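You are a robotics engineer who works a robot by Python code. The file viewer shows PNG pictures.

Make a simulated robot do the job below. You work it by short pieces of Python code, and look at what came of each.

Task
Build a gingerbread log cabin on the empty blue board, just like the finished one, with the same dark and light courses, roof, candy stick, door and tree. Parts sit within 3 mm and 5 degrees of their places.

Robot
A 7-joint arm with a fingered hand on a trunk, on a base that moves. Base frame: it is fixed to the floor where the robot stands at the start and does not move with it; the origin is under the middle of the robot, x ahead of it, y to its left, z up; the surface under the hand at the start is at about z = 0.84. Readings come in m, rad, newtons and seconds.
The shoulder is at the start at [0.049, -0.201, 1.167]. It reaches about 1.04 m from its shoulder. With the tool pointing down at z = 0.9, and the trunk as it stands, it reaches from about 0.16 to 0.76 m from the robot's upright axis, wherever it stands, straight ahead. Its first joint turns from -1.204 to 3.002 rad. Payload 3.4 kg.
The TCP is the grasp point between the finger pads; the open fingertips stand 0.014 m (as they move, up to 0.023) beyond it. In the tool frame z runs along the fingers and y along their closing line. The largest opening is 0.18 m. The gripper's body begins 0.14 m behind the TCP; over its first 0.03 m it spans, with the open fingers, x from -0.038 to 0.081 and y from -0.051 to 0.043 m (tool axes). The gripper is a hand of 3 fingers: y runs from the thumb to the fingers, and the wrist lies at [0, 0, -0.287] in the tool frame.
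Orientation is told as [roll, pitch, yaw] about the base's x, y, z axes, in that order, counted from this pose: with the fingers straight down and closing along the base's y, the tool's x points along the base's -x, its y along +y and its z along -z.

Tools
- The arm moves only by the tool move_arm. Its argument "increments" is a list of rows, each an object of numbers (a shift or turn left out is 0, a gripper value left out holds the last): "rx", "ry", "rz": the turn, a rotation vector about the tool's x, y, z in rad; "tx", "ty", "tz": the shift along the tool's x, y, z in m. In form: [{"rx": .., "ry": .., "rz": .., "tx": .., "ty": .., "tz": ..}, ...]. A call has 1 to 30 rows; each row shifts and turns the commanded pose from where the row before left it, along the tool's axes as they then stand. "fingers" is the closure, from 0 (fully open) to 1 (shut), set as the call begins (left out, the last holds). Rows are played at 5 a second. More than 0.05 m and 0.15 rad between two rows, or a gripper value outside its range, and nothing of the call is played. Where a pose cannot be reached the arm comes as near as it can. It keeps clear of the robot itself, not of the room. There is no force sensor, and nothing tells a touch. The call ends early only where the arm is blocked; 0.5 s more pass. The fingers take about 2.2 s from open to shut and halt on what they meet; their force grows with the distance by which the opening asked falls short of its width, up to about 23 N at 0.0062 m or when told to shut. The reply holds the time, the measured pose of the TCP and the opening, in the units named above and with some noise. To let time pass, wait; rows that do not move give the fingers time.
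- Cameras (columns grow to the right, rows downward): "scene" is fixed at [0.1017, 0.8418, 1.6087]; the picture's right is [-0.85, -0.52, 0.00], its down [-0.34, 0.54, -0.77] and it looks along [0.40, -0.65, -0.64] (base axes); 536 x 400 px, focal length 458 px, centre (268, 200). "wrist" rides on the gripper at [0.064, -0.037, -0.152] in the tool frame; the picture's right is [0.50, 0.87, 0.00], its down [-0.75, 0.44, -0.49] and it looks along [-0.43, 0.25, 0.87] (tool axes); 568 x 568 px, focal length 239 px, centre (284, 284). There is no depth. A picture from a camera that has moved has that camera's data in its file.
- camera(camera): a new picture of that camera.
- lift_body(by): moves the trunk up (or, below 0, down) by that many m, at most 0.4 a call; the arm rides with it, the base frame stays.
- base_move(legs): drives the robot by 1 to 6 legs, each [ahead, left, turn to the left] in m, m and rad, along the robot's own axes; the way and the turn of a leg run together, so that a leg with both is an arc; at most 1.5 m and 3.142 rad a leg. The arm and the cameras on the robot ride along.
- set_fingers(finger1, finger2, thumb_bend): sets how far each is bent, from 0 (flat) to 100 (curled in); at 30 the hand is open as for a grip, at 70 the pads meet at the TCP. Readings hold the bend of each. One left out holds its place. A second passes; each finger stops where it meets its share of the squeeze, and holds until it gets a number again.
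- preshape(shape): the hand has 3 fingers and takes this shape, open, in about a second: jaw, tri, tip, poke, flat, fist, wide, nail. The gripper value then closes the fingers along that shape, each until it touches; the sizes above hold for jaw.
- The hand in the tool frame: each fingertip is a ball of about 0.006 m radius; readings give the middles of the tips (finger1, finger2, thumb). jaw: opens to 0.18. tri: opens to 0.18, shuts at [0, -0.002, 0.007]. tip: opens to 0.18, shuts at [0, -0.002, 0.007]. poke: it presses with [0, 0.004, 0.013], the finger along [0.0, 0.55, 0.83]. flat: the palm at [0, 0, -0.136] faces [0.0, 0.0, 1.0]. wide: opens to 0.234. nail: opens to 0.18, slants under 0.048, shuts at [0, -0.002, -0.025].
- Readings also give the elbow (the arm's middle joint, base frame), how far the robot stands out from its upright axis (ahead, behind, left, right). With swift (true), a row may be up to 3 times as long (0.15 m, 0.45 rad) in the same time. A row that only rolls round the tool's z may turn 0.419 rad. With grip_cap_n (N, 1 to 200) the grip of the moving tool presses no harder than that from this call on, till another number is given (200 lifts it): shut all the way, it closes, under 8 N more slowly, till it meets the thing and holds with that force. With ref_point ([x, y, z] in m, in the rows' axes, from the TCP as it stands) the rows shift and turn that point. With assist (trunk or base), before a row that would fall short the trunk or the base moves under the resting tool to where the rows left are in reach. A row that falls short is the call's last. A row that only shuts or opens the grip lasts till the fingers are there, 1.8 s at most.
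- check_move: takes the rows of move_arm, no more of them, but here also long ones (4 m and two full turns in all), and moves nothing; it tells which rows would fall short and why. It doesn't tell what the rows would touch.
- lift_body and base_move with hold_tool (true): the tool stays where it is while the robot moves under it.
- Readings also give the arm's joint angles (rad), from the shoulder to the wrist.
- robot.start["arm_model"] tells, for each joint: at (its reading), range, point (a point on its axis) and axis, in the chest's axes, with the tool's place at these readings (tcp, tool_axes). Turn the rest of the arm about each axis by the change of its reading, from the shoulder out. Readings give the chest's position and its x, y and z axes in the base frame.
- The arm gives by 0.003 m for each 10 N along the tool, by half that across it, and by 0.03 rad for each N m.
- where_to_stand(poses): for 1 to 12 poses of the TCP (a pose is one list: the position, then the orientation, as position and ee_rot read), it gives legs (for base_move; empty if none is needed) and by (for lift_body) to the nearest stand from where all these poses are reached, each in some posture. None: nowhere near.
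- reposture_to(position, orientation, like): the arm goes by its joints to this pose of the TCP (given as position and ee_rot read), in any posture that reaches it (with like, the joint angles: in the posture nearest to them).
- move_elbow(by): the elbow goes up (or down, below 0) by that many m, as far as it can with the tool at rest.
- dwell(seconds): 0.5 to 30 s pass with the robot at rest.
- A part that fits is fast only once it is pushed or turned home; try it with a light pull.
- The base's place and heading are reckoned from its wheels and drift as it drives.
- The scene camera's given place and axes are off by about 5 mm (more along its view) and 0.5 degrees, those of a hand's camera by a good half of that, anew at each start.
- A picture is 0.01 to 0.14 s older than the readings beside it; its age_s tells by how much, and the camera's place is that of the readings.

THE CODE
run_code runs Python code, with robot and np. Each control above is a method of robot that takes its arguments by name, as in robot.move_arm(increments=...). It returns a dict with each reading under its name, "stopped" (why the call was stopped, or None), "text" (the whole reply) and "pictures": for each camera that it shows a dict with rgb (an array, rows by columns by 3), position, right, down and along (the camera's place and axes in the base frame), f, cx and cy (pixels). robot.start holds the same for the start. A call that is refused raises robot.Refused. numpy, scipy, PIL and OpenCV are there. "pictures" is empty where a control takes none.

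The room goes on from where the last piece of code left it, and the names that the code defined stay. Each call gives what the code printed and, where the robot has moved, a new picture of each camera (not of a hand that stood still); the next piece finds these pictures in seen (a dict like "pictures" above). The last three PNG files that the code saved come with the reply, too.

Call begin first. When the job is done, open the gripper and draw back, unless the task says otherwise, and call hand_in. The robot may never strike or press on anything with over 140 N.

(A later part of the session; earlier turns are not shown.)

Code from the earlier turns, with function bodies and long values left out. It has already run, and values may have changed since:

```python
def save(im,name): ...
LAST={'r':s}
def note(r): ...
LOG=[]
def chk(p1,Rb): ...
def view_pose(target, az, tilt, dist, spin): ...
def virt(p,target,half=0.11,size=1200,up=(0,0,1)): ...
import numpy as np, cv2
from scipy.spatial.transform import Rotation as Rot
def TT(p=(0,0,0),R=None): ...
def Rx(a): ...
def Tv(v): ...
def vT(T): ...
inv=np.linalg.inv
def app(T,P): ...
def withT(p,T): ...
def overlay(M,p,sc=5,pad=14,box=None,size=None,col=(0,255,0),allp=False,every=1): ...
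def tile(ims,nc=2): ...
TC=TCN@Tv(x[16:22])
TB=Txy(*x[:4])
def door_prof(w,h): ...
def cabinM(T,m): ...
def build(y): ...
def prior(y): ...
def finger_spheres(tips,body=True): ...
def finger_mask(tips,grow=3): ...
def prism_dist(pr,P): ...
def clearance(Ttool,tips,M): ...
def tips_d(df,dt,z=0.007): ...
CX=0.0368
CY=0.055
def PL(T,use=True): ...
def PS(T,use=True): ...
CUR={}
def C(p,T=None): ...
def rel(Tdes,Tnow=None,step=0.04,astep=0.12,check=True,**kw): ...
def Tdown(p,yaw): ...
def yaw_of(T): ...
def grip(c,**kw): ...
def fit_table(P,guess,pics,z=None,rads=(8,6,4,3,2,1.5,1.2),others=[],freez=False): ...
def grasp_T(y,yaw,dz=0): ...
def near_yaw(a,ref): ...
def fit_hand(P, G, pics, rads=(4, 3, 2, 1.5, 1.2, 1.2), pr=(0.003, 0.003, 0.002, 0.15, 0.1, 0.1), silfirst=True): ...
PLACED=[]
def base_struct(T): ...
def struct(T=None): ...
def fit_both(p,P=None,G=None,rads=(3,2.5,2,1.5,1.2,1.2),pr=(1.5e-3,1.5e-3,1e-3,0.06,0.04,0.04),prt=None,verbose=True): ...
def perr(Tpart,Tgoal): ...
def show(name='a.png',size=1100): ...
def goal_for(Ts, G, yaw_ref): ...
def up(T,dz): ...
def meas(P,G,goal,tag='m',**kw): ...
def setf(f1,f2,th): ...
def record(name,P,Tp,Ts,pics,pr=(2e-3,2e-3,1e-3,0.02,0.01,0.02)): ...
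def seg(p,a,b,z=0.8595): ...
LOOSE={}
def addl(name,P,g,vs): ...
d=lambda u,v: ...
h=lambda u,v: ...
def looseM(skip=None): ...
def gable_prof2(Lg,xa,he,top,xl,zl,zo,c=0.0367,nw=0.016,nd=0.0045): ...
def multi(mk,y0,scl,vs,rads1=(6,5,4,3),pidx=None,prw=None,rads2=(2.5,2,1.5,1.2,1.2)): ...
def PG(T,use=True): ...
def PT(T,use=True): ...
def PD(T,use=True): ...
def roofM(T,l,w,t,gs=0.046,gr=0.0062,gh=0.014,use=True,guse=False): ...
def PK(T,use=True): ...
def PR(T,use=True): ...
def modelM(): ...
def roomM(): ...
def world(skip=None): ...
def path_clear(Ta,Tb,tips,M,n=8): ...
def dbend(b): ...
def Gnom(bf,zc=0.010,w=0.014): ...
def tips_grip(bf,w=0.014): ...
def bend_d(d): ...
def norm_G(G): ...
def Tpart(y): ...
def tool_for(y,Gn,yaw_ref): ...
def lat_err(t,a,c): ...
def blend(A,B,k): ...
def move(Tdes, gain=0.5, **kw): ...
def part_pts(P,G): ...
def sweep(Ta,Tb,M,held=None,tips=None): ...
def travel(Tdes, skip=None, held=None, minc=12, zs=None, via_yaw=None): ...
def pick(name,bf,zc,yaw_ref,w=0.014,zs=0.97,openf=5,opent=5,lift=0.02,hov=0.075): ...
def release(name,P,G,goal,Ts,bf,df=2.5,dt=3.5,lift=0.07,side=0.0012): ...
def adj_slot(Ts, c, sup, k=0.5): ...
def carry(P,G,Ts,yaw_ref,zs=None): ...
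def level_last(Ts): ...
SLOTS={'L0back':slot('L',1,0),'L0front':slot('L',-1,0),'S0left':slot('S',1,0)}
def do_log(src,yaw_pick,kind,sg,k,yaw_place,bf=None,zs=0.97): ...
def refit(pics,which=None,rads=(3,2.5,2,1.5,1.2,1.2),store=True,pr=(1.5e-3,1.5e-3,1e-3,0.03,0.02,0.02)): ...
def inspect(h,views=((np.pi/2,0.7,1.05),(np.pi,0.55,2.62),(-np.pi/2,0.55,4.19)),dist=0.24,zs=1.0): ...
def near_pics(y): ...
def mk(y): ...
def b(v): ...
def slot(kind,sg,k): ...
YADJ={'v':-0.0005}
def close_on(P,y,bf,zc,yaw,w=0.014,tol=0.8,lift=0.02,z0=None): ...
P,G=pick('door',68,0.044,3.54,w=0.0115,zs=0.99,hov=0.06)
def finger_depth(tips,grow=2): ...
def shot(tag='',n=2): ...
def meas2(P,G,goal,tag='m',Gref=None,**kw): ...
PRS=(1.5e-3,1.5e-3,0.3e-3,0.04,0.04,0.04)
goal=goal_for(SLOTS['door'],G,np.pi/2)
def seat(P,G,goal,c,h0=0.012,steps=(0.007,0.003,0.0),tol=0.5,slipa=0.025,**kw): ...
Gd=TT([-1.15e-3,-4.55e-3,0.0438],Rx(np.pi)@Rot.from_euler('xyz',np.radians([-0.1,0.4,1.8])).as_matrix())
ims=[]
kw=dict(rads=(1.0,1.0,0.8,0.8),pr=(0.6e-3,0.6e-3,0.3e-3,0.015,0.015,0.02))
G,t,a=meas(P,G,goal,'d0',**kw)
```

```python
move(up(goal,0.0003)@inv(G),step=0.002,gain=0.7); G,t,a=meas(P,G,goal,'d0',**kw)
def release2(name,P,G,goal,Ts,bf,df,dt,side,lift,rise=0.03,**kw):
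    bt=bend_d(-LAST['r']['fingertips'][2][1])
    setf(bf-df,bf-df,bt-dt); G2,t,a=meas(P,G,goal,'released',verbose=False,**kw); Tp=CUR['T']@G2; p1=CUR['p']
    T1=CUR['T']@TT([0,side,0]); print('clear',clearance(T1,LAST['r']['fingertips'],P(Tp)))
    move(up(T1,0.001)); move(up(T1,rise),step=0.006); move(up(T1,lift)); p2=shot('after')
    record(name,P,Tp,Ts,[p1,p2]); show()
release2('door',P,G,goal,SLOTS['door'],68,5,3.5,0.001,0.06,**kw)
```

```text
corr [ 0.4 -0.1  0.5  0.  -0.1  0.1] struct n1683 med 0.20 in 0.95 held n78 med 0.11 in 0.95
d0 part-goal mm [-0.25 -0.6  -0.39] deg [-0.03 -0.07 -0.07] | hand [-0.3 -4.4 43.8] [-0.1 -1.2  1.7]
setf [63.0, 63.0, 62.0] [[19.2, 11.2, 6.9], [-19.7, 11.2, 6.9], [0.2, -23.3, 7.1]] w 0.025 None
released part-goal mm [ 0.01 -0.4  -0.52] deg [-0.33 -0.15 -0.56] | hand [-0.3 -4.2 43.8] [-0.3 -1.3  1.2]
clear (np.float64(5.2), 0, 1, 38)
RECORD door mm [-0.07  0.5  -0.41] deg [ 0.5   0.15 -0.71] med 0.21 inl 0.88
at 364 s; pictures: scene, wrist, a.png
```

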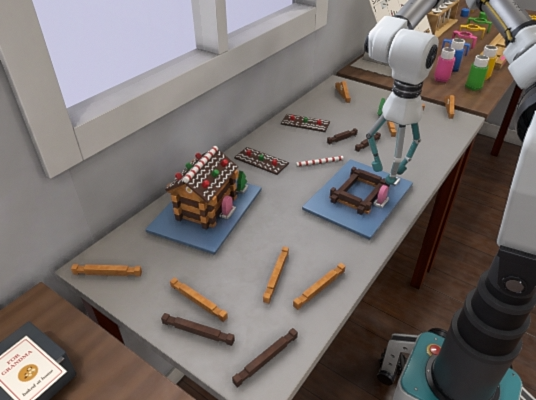

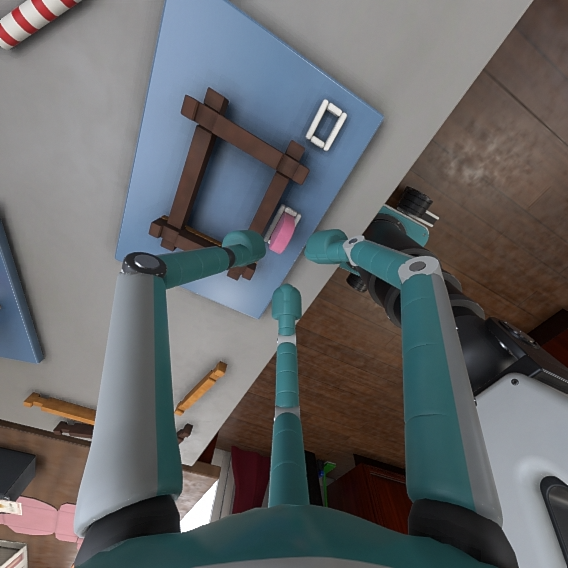

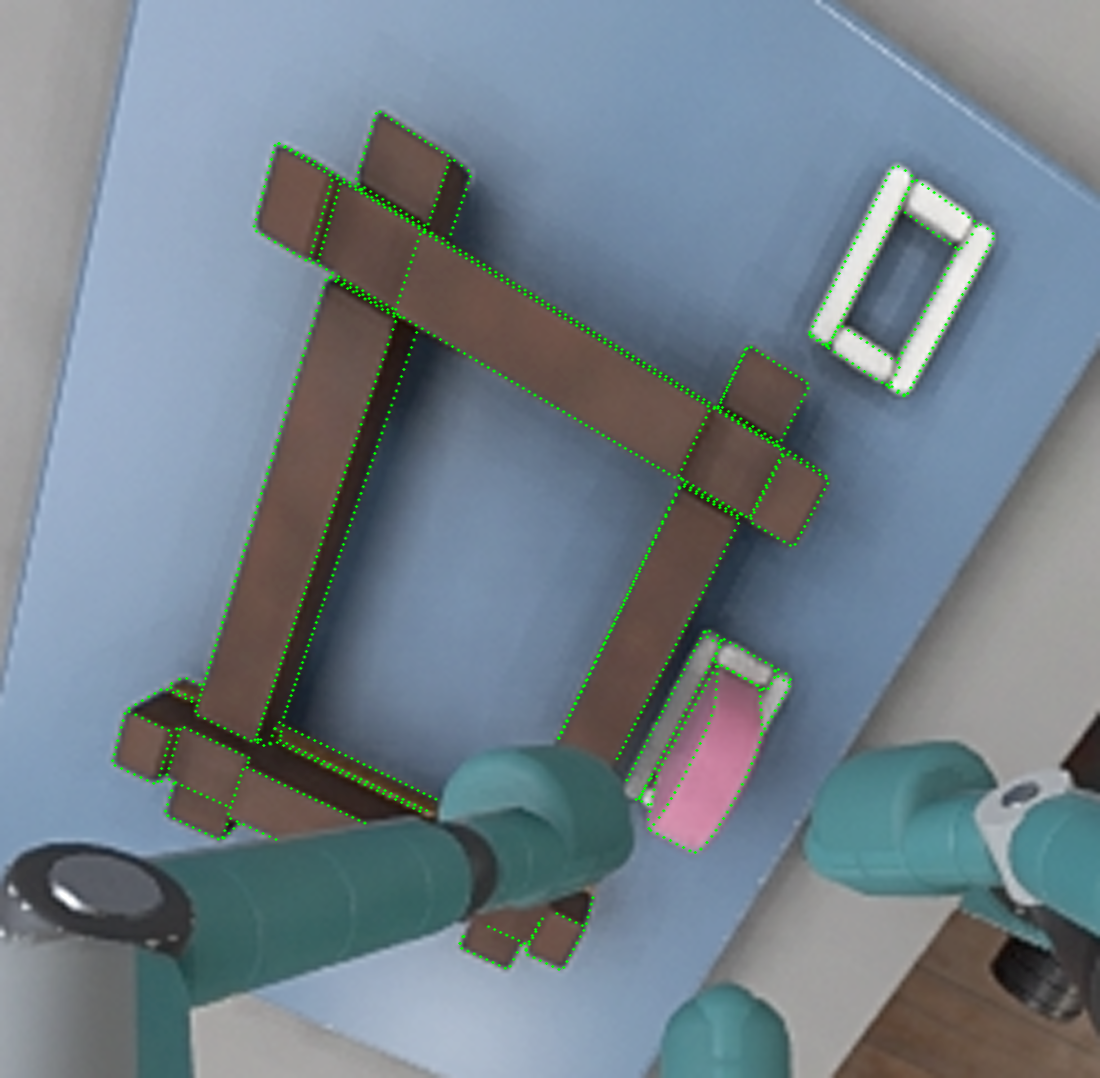

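```python
y=LOOSE['tree'][1]; Gn=Gnom(68,0.043,0.0115)
for yr in(y[2],y[2]+np.pi):
    Td=tool_for(y,Gn,yr); print(round(yaw_of(Td),2),sweep(up(Td,0.075),Td,world('tree'),tips=tips_d(dbend(62),0.029)))
P,G=pick('tree',68,0.043,1.56,w=0.0115,zs=0.99,hov=0.07,lift=0.025)
save(overlay(P(G),withT(CUR['p'],TC),size=900,pad=30),'a.png')
```

```text
4.7 (13.7, 4)
1.56 (9.7, 4)
setf [63.0, 63.0, 60.0] [[19.2, 11.2, 6.9], [-19.7, 11.2, 6.9], [0.5, -28.4, 7.1]] w 0.0289 None
tree yaw 1.56 approach clearance (9.8, 4)
table fit [ 0.5108 -0.5143 -1.5739  0.8408] n 97 med 0.14 inl 0.90
table fit [ 0.5117 -0.5136 -1.5739  0.8407] n 109 med 0.20 inl 0.91
table fit [ 0.5118 -0.514  -1.5741  0.8403] n 134 med 0.23 inl 0.80
  err [-1.8  0.4 -1.5 -1.6  0.   1.7]
table fit [ 0.5118 -0.5138 -1.5739  0.841 ] n 133 med 0.30 inl 0.80
  err [-0.3  0.2  0.8 -2.2 -0.8  2.2]
in hand mm [ 0.02 -5.21 42.15] deg [0.18 0.74 0.21] n 182 med 0.27 inl 0.88 sd [0.41 0.22 1.11 6.07 8.32 7.85]
  bias [-0.3  0.   0.   1.  13.7  1.4]
setf [66.0, 66.0, 65.0] [[13.8, 8.3, 6.8], [-13.3, 8.5, 8.4], [-0.1, -20.4, 8.6]] w 0.0158 None
setf [68.0, 68.0, 65.0] [[10.5, 6.1, 6.6], [-10.0, 6.3, 7.5], [-0.7, -18.1, 7.5]] w 0.0108 None
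setf [68.0, 68.0, 68.0] [[10.3, 6.1, 7.7], [-8.9, 5.6, 7.0], [-0.1, -15.2, 8.4]] w 0.0081 None
in hand mm [-0.36 -5.06 41.79] deg [0.41 1.77 0.67] n 140 med 0.19 inl 0.84 sd [ 0.39  0.34  1.19  6.42  8.74 11.49]
in hand mm [-1.39 -5.2  41.61] deg [0.62 3.64 0.45] n 141 med 0.13 inl 0.85 sd [ 0.38  0.3   1.12  5.87  7.82 10.14]
[68.0, 68.0, 68.0] [[0.0103, 0.0061, 0.0077], [-0.0089, 0.0056, 0.007], [-0.0001, -0.0152, 0.0084]]
at 383 s; pictures: scene, wrist, a.png
```

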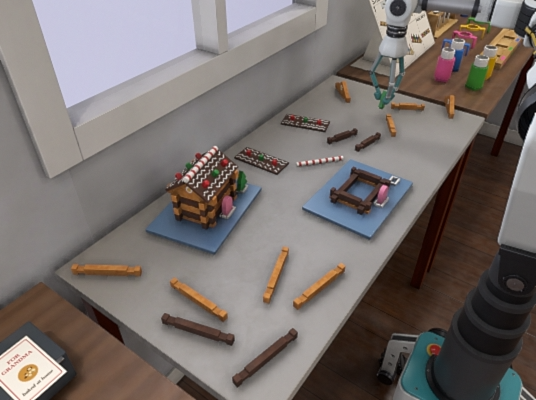

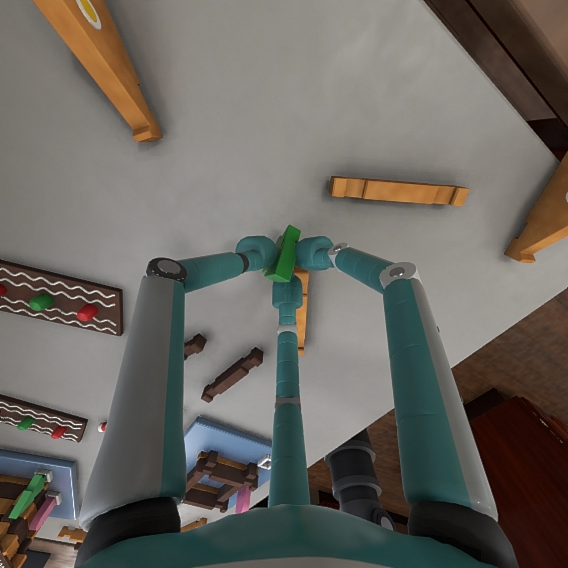

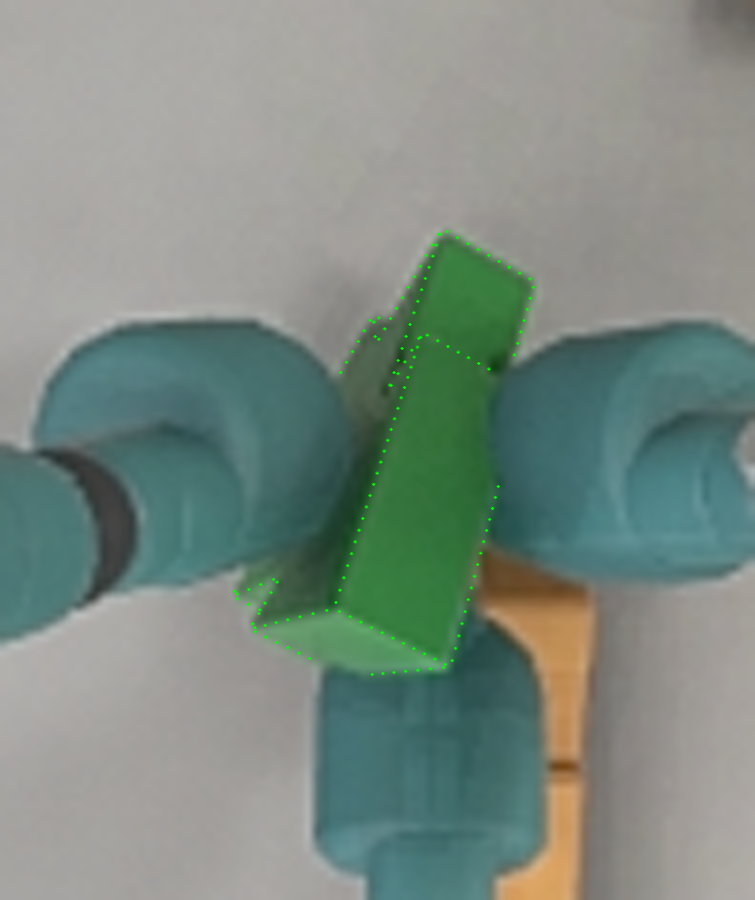

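```python
def biased(P0,B):
    return lambda T,use=True: P0(T@B,use)
Bs=Tv(vT(CUR['bias'])*0.7); P=biased(PT,Bs); G=G@inv(Bs); G[2,3]=0.0421
goal=goal_for(SLOTS['tree'],G,np.pi/2); H=part_pts(P,G)
print('seat clearance',clearance(goal@inv(G),LAST['r']['fingertips'],world()), 'part',sweep(up(goal,0.06)@inv(G),up(goal,0.012)@inv(G),world(),held=H))
move(up(CUR['T'],0.98-CUR['T'][2,3]),step=0.02)
travel(up(goal,0.07)@inv(G),held=H,zs=0.98); G,t,a=meas2(P,G,goal,Gref=0.0421,pr=PRS)
move(up(goal,0.035)@inv(G),step=0.015,gain=0.8); G,t,a=meas2(P,G,goal,Gref=0.0421,pr=PRS)
move(up(goal,0.014)@inv(G),step=0.008,gain=0.6); G,t,a=meas(P,G,goal,**kw); show()
```

```text
seat clearance (np.float64(12.0), 72, 1, 39) part (5.0, 65)
 corr [ 0.  -0.5 -0.2  0.2  0.1  0.3] struct n851 med 0.17 in 0.90 held n135 med 0.16 in 0.88
m part-goal mm [ 1.15 -2.09 71.63] deg [-0.67 -0.12 -0.16] | hand [-1.5 -5.  42.1] [0.  2.8 0.1]
 corr [-0.2 -0.3 -0.5  0.1  0.   0.4] struct n941 med 0.19 in 0.90 held n139 med 0.14 in 0.90
m part-goal mm [ 0.49  0.11 34.6 ] deg [ 0.12 -0.    0.06] | hand [-1.6 -5.1 42.1] [0.2 3.  0.2]
 corr [ 0.5 -0.6  0.8  0.   1.1  0.4] struct n985 med 0.17 in 0.95 held n131 med 0.15 in 0.94
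m part-goal mm [ 0.39 -0.39 14.38] deg [0.11 0.05 0.02] | hand [-1.7 -5.1 42. ] [0.3 3.  0.2]
at 392 s; pictures: scene, wrist, a.png
```

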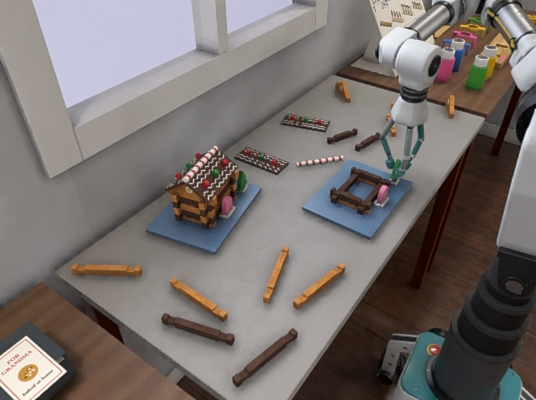

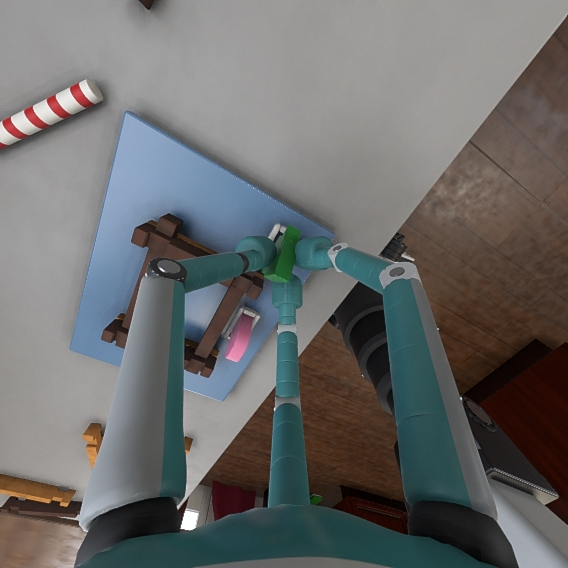

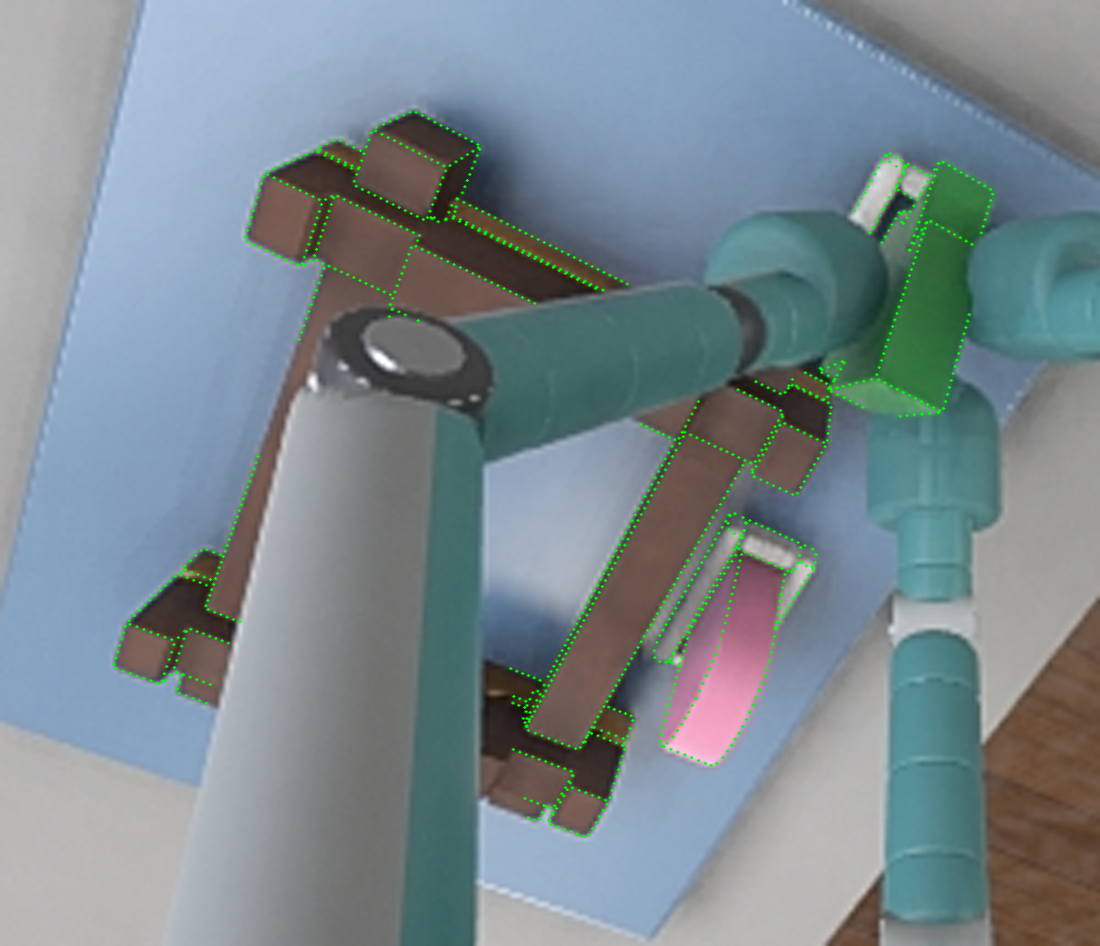

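```python
G=seat(P,G,goal,0.01,h0=0.011,steps=(0.006,0.003,0.0),slipa=0.04,**kw)
release2('tree',P,G,goal,SLOTS['tree'],68,5,3.5,0.001,0.07,**kw)
n_,P_,T_=PLACED[-1]; PLACED[-1]=(n_,PT,T_)
```

```text
align part-goal mm [-0.18  0.98 10.3 ] deg [-0.04  0.11 -0.13] | hand [-1.8 -4.9 42. ] [0.  3.1 0.1]
align part-goal mm [-0.05  0.21 10.37] deg [ 0.05  0.12 -0.1 ] | hand [-1.7 -5.1 42. ] [0.2 3.1 0.1]
down6 part-goal mm [0.09 0.52 5.93] deg [-0.18  0.15 -0.12] | hand [-1.7 -4.9 42. ] [-0.   3.1  0.1]
down3 part-goal mm [0.66 0.12 2.87] deg [-0.07 -0.19  0.44] | hand [-1.7 -4.8 42. ] [-0.2  3.1  0.2]
down0 part-goal mm [-0.27 -0.15  0.82] deg [-0.06 -0.11 -0.21] | hand [-1.8 -4.7 41.9] [-0.2  3.2  0.1]
down part-goal mm [-0.23  0.21  0.64] deg [ 0.13  0.06 -0.07] | hand [-1.9 -4.8 41.9] [0.1 3.3 0.2]
setf [63.0, 63.0, 62.0] [[18.8, 11.0, 7.2], [-17.8, 10.9, 7.3], [0.1, -25.2, 7.1]] w 0.0249 None
released part-goal mm [-0.51  0.24 -0.06] deg [ 0.52  0.06 -0.24] | hand [-2.2 -4.6 41.8] [0.4 3.3 0. ]
clear (np.float64(5.3), 0, 0, 0)
RECORD tree mm [ 0.36 -0.47  0.65] deg [-0.51 -0.18 -0.37] med 0.20 inl 0.86
at 404 s; pictures: scene, wrist, a.png
```

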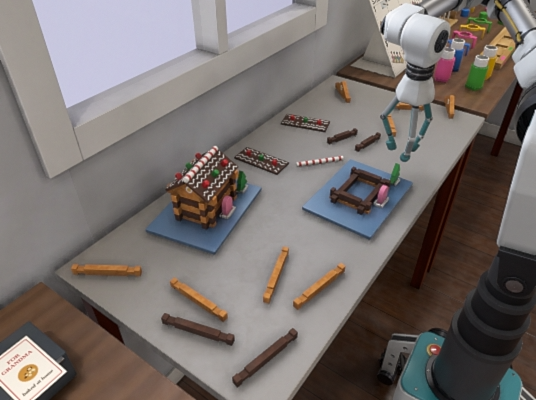

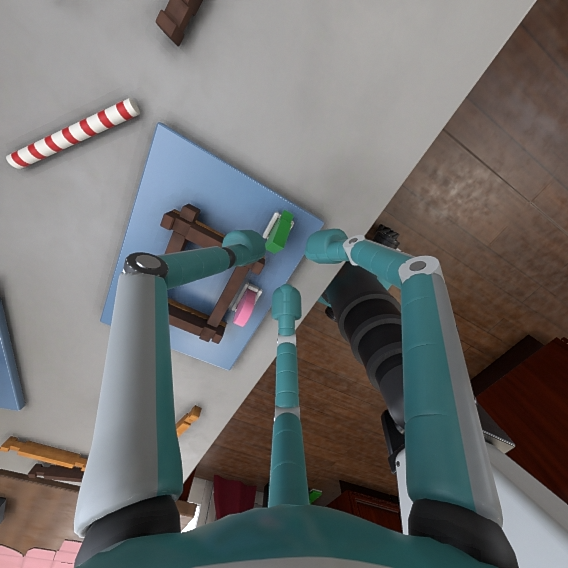

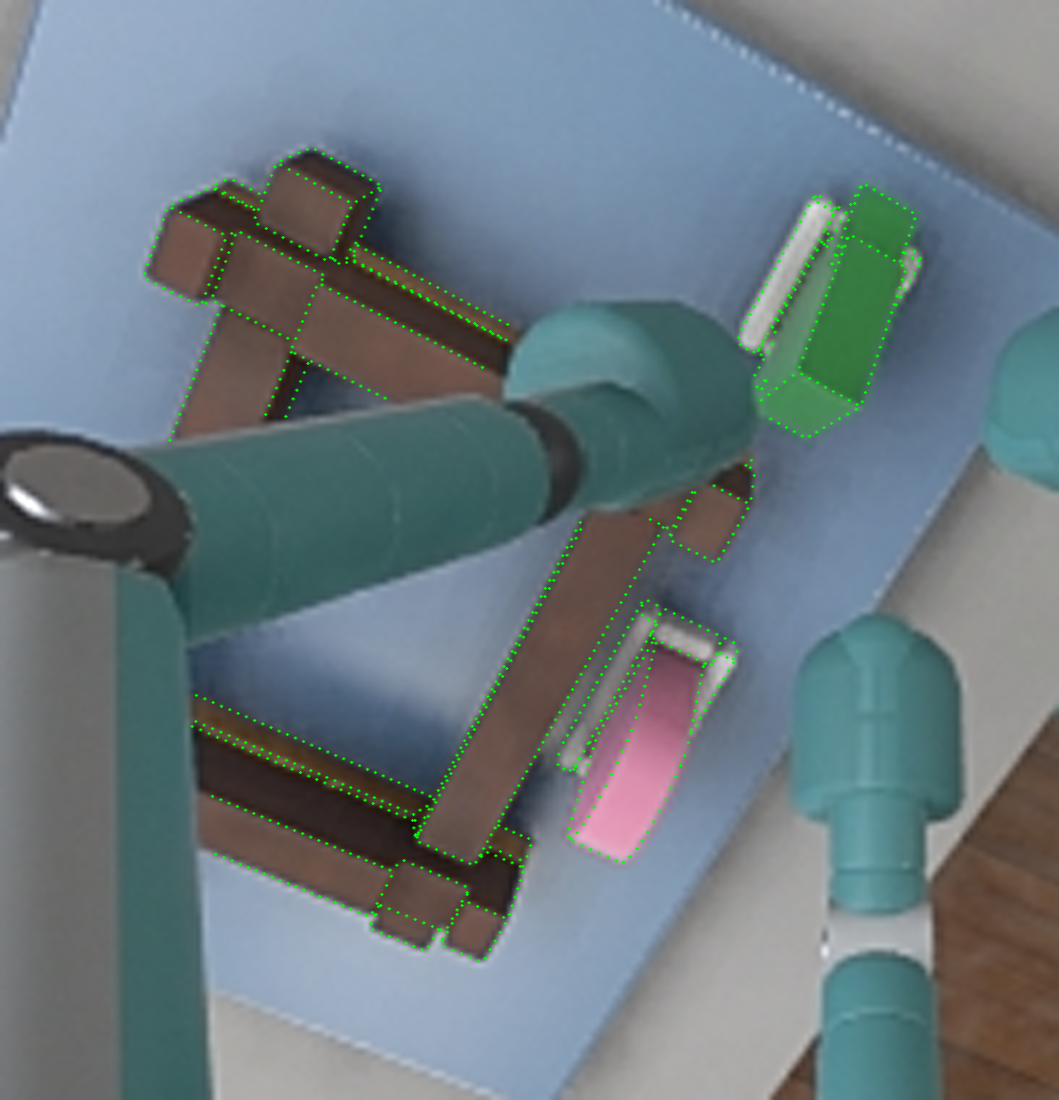

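```python
note(robot.move_arm(increments=[{}],grip_cap_n=7))
def extras(): return [pr for n,P_,T in PLACED if n in('door','tree') for pr in P_(TB@T)]
KWL=dict(rads=(1.5,1.2,1.0,1.0),pr=(1e-3,1e-3,0.6e-3,0.03,0.02,0.03))
def do_log(src,yaw_pick,kind,sg,k,yaw_place,bf=None,zs=0.98,zc=0.0112):
    bf=bf or (62 if kind=='L' else 67)
    name=kind+str(k)+({1:'back',-1:'front'} if kind=='L' else {1:'left',-1:'right'})[sg]
    sup=['S%dleft'%(k-1),'S%dright'%(k-1)] if kind=='L' else ['L%dback'%k,'L%dfront'%k]
    c=CY if kind=='L' else CX
    YADJ['v']=-0.0005 if kind=='L' else 0.0005
    if src is not None:
        P0,G=pick(src,bf,zc,yaw_pick,zs=zs); Bs=Tv(vT(CUR['bias'])*0.8); CUR['held']=(P0,biased(P0,Bs),G@inv(Bs))
    P0,P,G=CUR['held']
    Ts=slot(kind,sg,k); Ta=adj_slot(Ts,c,sup); SLOTS[name]=Ts
    G,goal=carry(P,G,Ta,yaw_place,zs=zs); CUR['held']=(P0,P,G); CUR['goal']=goal
    cl=sweep(up(goal,0.028)@inv(G),goal@inv(G),extras(),held=part_pts(P,G)); print('door/tree clearance',cl)
    if cl[0]<3: raise RuntimeError('door/tree clearance')
    G=seat(P,G,goal,c,**KWL); CUR['held']=(P0,P,G)
    release2(name,P,G,goal,Ts,bf,3,3.5,0.002 if kind=='S' else 0.0012,0.07,rise=0.024,**KWL)
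    PLACED[-1]=(name,P0,PLACED[-1][2]); level_last(Ts); CUR['held']=None
for n in('LL1','LL2'):
    y=LOOSE[n][1]; Gn=Gnom(62,0.0112)
    for yr in(y[2],y[2]+np.pi):
        Td=tool_for(y,Gn,yr); print(n,round(yaw_of(Td),2),sweep(up(Td,0.075),Td,world(n),tips=tips_d(dbend(55),0.029)))
    Td=tool_for(y,Gn,1.6); print(chk(Td[:3,3],Td[:3,:3]).split('\n')[0])
do_log('LL1',1.83,'L',1,1,np.pi/2)
```

```text
LL1 1.83 (25.5, 0)
LL1 4.97 (33.5, 0)
every row is in reach
LL2 1.32 (43.6, 0)
LL2 4.46 (35.5, 0)
every row is in reach
setf [56.0, 56.0, 62.0] [[31.4, 18.5, 7.9], [-31.8, 19.0, 6.8], [0.1, -25.2, 7.1]] w 0.0388 None
LL1 yaw 1.83 approach clearance (27.7, 0)
table fit [0.4413 0.2759 1.8289 0.851 ] n 258 med 0.08 inl 0.98
table fit [0.441  0.2757 1.8296 0.8503] n 333 med 0.06 inl 0.99
table fit [0.4417 0.2754 1.8298 0.8505] n 364 med 0.06 inl 0.94
  err [-0.6  0.5 -1.   2.8 -0.1 -1.7]
table fit [0.4409 0.2757 1.8295 0.8501] n 363 med 0.07 inl 0.93
  err [ 0.2  0.6 -0.2  2.7 -1.  -1.5]
in hand mm [-0.18 -0.99 11.41] deg [-0.32  0.03 -0.11] n 497 med 0.07 inl 0.93 sd [0.11 0.11 0.46 5.96 7.43 1.86]
  bias [-0.  -0.  -0.  -2.9  1.6 -0.4]
setf [60.0, 60.0, 65.0] [[25.2, 14.9, 7.7], [-25.0, 14.7, 7.5], [-0.2, -17.1, 6.9]] w 0.0258 None
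setf [62.0, 62.0, 66.0] [[20.8, 12.8, 7.9], [-21.0, 12.5, 6.5], [-0.4, -16.6, 7.0]] w 0.0198 None
setf [62.0, 62.0, 69.0] [[22.0, 12.1, 6.7], [-21.4, 11.6, 7.8], [-0.5, -12.3, 8.0]] w 0.0172 None
in hand mm [-0.08 -0.36 11.69] deg [-1.62  0.01  0.16] n 446 med 0.07 inl 0.94 sd [0.11 0.11 0.49 6.35 7.68 1.84]
in hand mm [-0.02 -0.49 12.24] deg [-3.24 -0.45 -0.48] n 452 med 0.07 inl 0.94 sd [0.11 0.1  0.49 6.25 7.79 1.71]
[62.0, 62.0, 69.0] [[0.0216, 0.0121, 0.007], [-0.0207, 0.0112, 0.0083], [-0.0003, -0.013, 0.0095]]
support offsets mm [[-0.15, 0.2], [-0.62, 0.73]]
seat clearance (np.float64(7.8), 68, 1, 39)
 corr [ 1.5 -0.   0.3  0.3  1.1 -0.3] struct n1082 med 0.16 in 0.89 held n441 med 0.10 in 0.95
m part-goal mm [-0.83  0.6  59.69] deg [ 0.08 -0.37  0.01] | hand [ 0.1 -0.7 12.1] [-2.8 -0.6 -0.6]
 corr [-0.  -0.  -0.1  0.4  0.5  0.4] struct n1265 med 0.19 in 0.88 held n447 med 0.09 in 0.95
m part-goal mm [-0.48  0.21 28.17] deg [ 0.39  0.07 -0.31] | hand [ 0.1 -0.8 11.9] [-2.7 -0.7 -0.6]
door/tree clearance (70.5, 1)
align part-goal mm [ 0.33 -0.95 13.2 ] deg [-0.04 -0.27 -0.27] | hand [ 0.2 -0.8 11.9] [-2.6 -0.8 -0.5]
align part-goal mm [ 0.52 -0.2  13.03] deg [-0.07 -0.22  0.22] | hand [ 0.2 -0.8 11.9] [-2.6 -0.8 -0.5]
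down7 part-goal mm [ 0.71 -0.41  6.47] deg [-0.07 -0.23  0.2 ] | hand [ 0.2 -0.8 11.8] [-2.6 -0.9 -0.5]
down3 part-goal mm [0.33 0.45 3.01] deg [-0.07  0.01 -0.13] | hand [ 0.2 -0.8 11.8] [-2.7 -0.9 -0.5]
down0 part-goal mm [ 0.04 -0.46  0.52] deg [ 0.71 -0.12 -0.12] | hand [ 0.1 -0.9 11.6] [-2.  -1.  -0.5]
setf [59.0, 59.0, 63.0] [[27.1, 15.4, 7.2], [-27.6, 15.5, 7.7], [-0.4, -22.1, 7.0]] w 0.0309 None
released part-goal mm [-0.06 -0.5   0.56] deg [ 0.77 -0.08 -0.08] | hand [-0.  -0.9 11.1] [-1.9 -0.9 -0.5]
clear (np.float64(2.8), 0, 0, 1)
RECORD L1back mm [-0.21  0.67  0.98] deg [-0.84  0.28 -0.2 ] med 0.18 inl 0.83
at 441 s; pictures: scene, wrist, a.png
```

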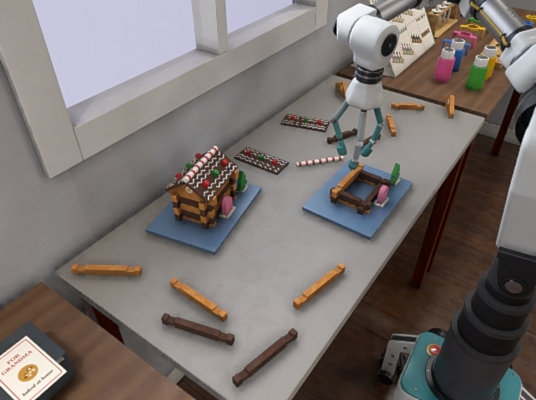

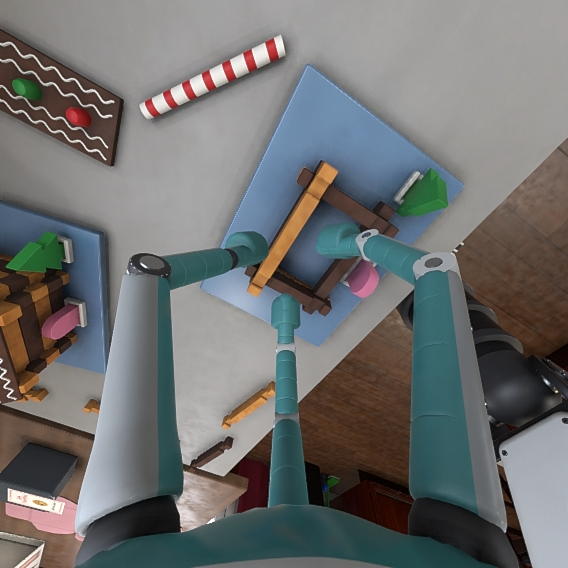

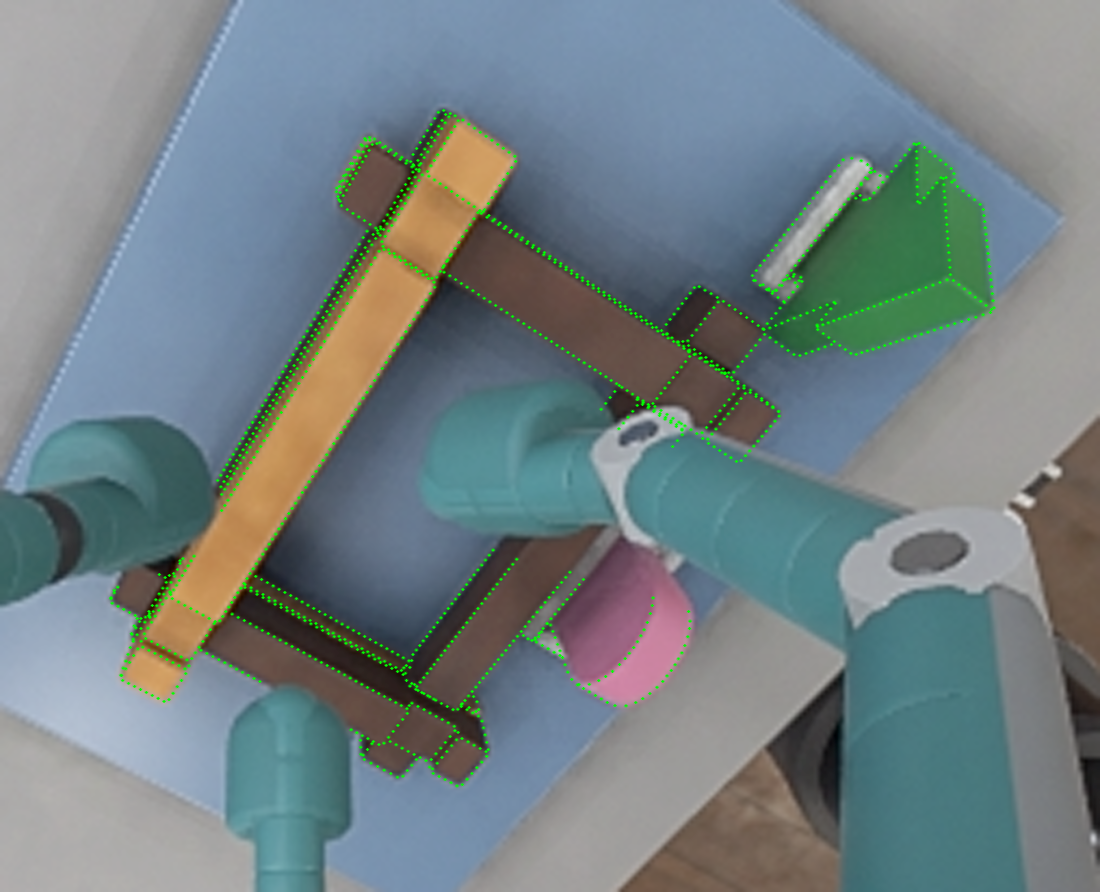

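```python
def do_log(src,yaw_pick,kind,sg,k,yaw_place,bf=None,zs=0.98,zc=0.0112,df=3):
    bf=bf or (62 if kind=='L' else 67)
    name=kind+str(k)+({1:'back',-1:'front'} if kind=='L' else {1:'left',-1:'right'})[sg]
    sup=['S%dleft'%(k-1),'S%dright'%(k-1)] if kind=='L' else ['L%dback'%k,'L%dfront'%k]
    c=CY if kind=='L' else CX
    YADJ['v']=-0.0005 if kind=='L' else 0.0005
    if src is not None:
        P0,G=pick(src,bf,zc,yaw_pick,zs=zs); Bs=Tv(vT(CUR['bias'])*0.8); CUR['held']=(P0,biased(P0,Bs),G@inv(Bs))
    P0,P,G=CUR['held']
    Ts=slot(kind,sg,k); Ta=adj_slot(Ts,c,sup); SLOTS[name]=Ts
    G,goal=carry(P,G,Ta,yaw_place,zs=zs); CUR['held']=(P0,P,G); CUR['goal']=goal
    cl=sweep(up(goal,0.028)@inv(G),goal@inv(G),extras(),held=part_pts(P,G)); print('door/tree clearance',cl)
    if cl[0]<3: raise RuntimeError('door/tree clearance')
    G=seat(P,G,goal,c,**KWL); CUR['held']=(P0,P,G)
    release2(name,P,G,goal,Ts,bf,df,3.5,0.002 if kind=='S' else 0.0015,0.07,rise=0.024,**KWL)
    PLACED[-1]=(name,P0,PLACED[-1][2]); level_last(Ts); CUR['held']=None
do_log('LL2',1.32,'L',-1,1,np.pi/2,bf=59,df=2)
```

```text
setf [54.0, 54.0, 64.0] [[36.6, 20.8, 7.6], [-35.3, 20.7, 8.5], [-0.5, -19.7, 6.5]] w 0.0401 None
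LL2 yaw 1.32 approach clearance (99.0, -1)
table fit [0.3465 0.2556 1.3168 0.8504] n 248 med 0.07 inl 0.95
table fit [0.3464 0.2553 1.3173 0.8499] n 331 med 0.07 inl 0.96
table fit [0.3467 0.2551 1.3164 0.8503] n 362 med 0.07 inl 0.94
  err [-0.2 -0.9 -1.1 -1.7 -1.8 -6.6]
table fit [0.3459 0.2548 1.3165 0.8506] n 361 med 0.08 inl 0.93
  err [-0.1  0.9 -0.4 -3.8 -2.1  2.3]
table fit [0.3454 0.2555 1.3158 0.8499] n 362 med 0.08 inl 0.94
  err [ 0.1 -0.2 -0.5  2.3  4.8  2. ]
in hand mm [-0.09  3.19 11.71] deg [-0.15  0.28  0.12] n 491 med 0.08 inl 0.94 sd [0.11 0.12 0.48 6.37 7.47 2.06]
  bias [ 0.  -0.   0.  -0.3  0.1  0. ]
setf [57.0, 57.0, 66.0] [[30.7, 18.1, 8.5], [-32.1, 17.7, 7.8], [-0.3, -15.2, 7.9]] w 0.0305 None
setf [59.0, 59.0, 67.0] [[27.5, 16.0, 8.7], [-27.6, 14.8, 8.0], [0.4, -13.6, 6.9]] w 0.0252 None
setf [59.0, 59.0, 69.0] [[28.0, 14.5, 6.6], [-26.2, 14.8, 8.0], [0.2, -8.8, 7.3]] w 0.0212 None
in hand mm [ 0.02  2.73 11.63] deg [-1.41  0.17  0.53] n 437 med 0.09 inl 0.92 sd [0.12 0.13 0.52 6.8  7.78 2.01]
in hand mm [ 0.11  2.78 12.05] deg [-2.26 -0.44  0.59] n 434 med 0.10 inl 0.92 sd [0.11 0.12 0.53 6.76 7.97 1.91]
[59.0, 59.0, 69.0] [[0.028, 0.0145, 0.0066], [-0.0262, 0.0148, 0.008], [0.0002, -0.0088, 0.0073]]
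support offsets mm [[-0.07, 0.2], [-0.81, 0.73]]
seat clearance (np.float64(5.7), 70, 0, 1)
 corr [ 0.6 -0.8 -0.4 -0.   0.4  0.9] struct n1147 med 0.22 in 0.91 held n429 med 0.11 in 0.95
m part-goal mm [ 0.04  0.35 60.13] deg [ 0.42 -0.32  0.22] | hand [ 0.2  2.6 12. ] [-2.  -0.4  0.7]
 corr [ 0.7 -0.2 -0.1 -0.4  0.2  0.7] struct n1275 med 0.24 in 0.88 held n434 med 0.11 in 0.94
m part-goal mm [ 0.38  0.03 29.07] deg [ 0.18 -0.06  0.24] | hand [ 0.2  2.5 11.7] [-1.8 -0.7  0.7]
door/tree clearance (4.7, 1)
align part-goal mm [-0.35  0.42 11.61] deg [ 0.13 -0.15 -0.12] | hand [ 0.2  2.5 11.6] [-1.7 -0.8  0.7]
align part-goal mm [-0.33  0.43 11.67] deg [ 0.12 -0.2  -0.1 ] | hand [ 0.3  2.5 11.6] [-1.7 -0.8  0.8]
down7 part-goal mm [-0.07  0.18  7.22] deg [-0.2   0.38 -0.12] | hand [ 0.2  2.5 11.6] [-1.7 -0.8  0.8]
down3 part-goal mm [-0.39 -0.55  3.09] deg [ 0.02 -0.22 -0.11] | hand [ 0.3  2.5 11.6] [-1.8 -0.9  0.8]
down0 part-goal mm [ 0.28 -0.26  0.93] deg [ 0.43 -0.   -0.2 ] | hand [ 0.1  2.4 11.3] [-1.4 -0.7  0.7]
down part-goal mm [ 0.22 -0.05  0.7 ] deg [ 0.34 -0.01 -0.04] | hand [ 0.   2.5 11.1] [-1.  -0.6  0.5]
setf [56.0, 56.0, 65.0] [[33.9, 18.4, 7.3], [-33.1, 18.8, 8.2], [0.4, -18.4, 5.7]] w 0.0338 None
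released part-goal mm [ 0.33 -0.25  0.53] deg [ 0.42  0.13 -0.09] | hand [ 0.   3.  10.4] [-0.9 -0.4  0.5]
clear (np.float64(2.4), 0, 1, 39)
RECORD L1front mm [-0.65  0.43  0.9 ] deg [-0.47  0.04 -0.18] med 0.20 inl 0.84
at 478 s; pictures: scene, wrist, a.png
```

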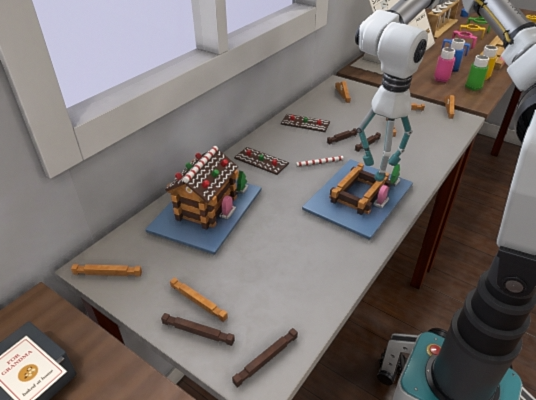

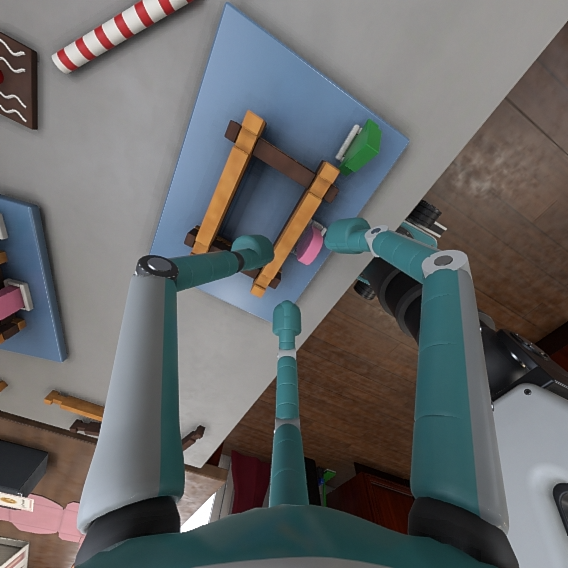

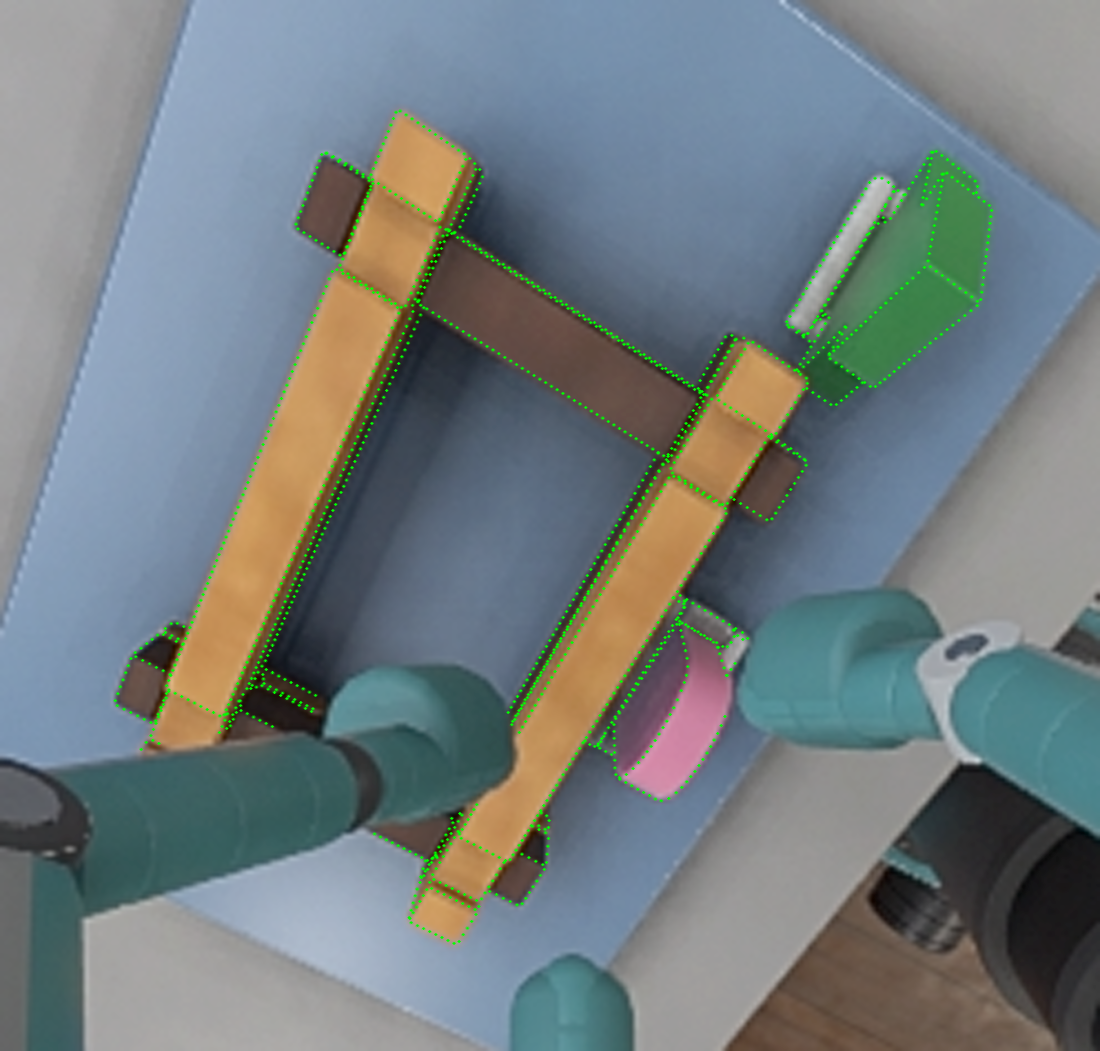

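```python
def inspect(h,views=((np.pi/2,0.7,1.05),(np.pi,0.55,2.62),(-np.pi/2,0.55,4.19)),dist=0.25,zs=1.01):
    pics=[]; c=app(TB,[0,0,h])
    if CUR['T'][2,3]<zs-0.001: move(up(CUR['T'],zs-CUR['T'][2,3]))
    if LAST['r']['width']<0.15: grip(0.0)
    for az,tilt,spin in views:
        pp,Rb=view_pose(c,az,tilt,dist,spin); Td=TT(pp,Rb); Th=Tdown([pp[0],pp[1],max(zs,pp[2]+0.01)],spin)
        travel(Th,via_yaw=spin); cl=sweep(Th,Td,world())
        if cl[0]<15: raise RuntimeError('inspect clearance %s'%(cl,))
        move(Td); pics.append(shot('insp')); move(Th)
    grip(0.75)
    return pics
pics=inspect(0.025)
B=refit(pics); save(tile([overlay(*b_,size=750) for b_ in B]),'a.png')
save(virt(C(pics[0]),app(TB,[0,-0.04,0.02]),0.085,1100)['rgb'],'b.png')
```

```text
grip 0.0 w 0.1793 [30.0, 30.0, 28.0] [[0.0832, 0.0481, 0.0074], [-0.084, 0.0481, 0.0068], [-0.0003, -0.0961, 0.0082]]
grip 0.75 w 0.0435 [60.0, 60.0, 60.0] [[0.0245, 0.0139, 0.0073], [-0.0241, 0.0144, 0.0079], [-0.0001, -0.0282, 0.0079]]
fit n=6421 med=0.18 inl=0.87
L0back    mm [0.44 0.29 0.27] deg [-4.27  0.3  -0.28]
L0front   mm [ 0.09  1.11 -0.72] deg [-4.66  0.03 -0.13]
S0left    mm [-0.23  0.27 -0.36] deg [-0.14  0.01 -0.2 ]
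S0right   mm [-0.82  0.42 -0.31] deg [-0.15  0.05 -0.14]
door      mm [-0.75  0.03 -0.27] deg [ 0.17 -0.2  -0.21]
tree      mm [ 0.87 -0.15 -0.1 ] deg [-0.09 -0.65 -0.23]
L1back    mm [ 0.56  0.83 -0.5 ] deg [ 0.55 -0.01 -0.28]
L1front   mm [ 0.39  0.71 -0.47] deg [-0.45 -0.01 -0.16]
at 505 s; pictures: scene, wrist, a.png, b.png
```

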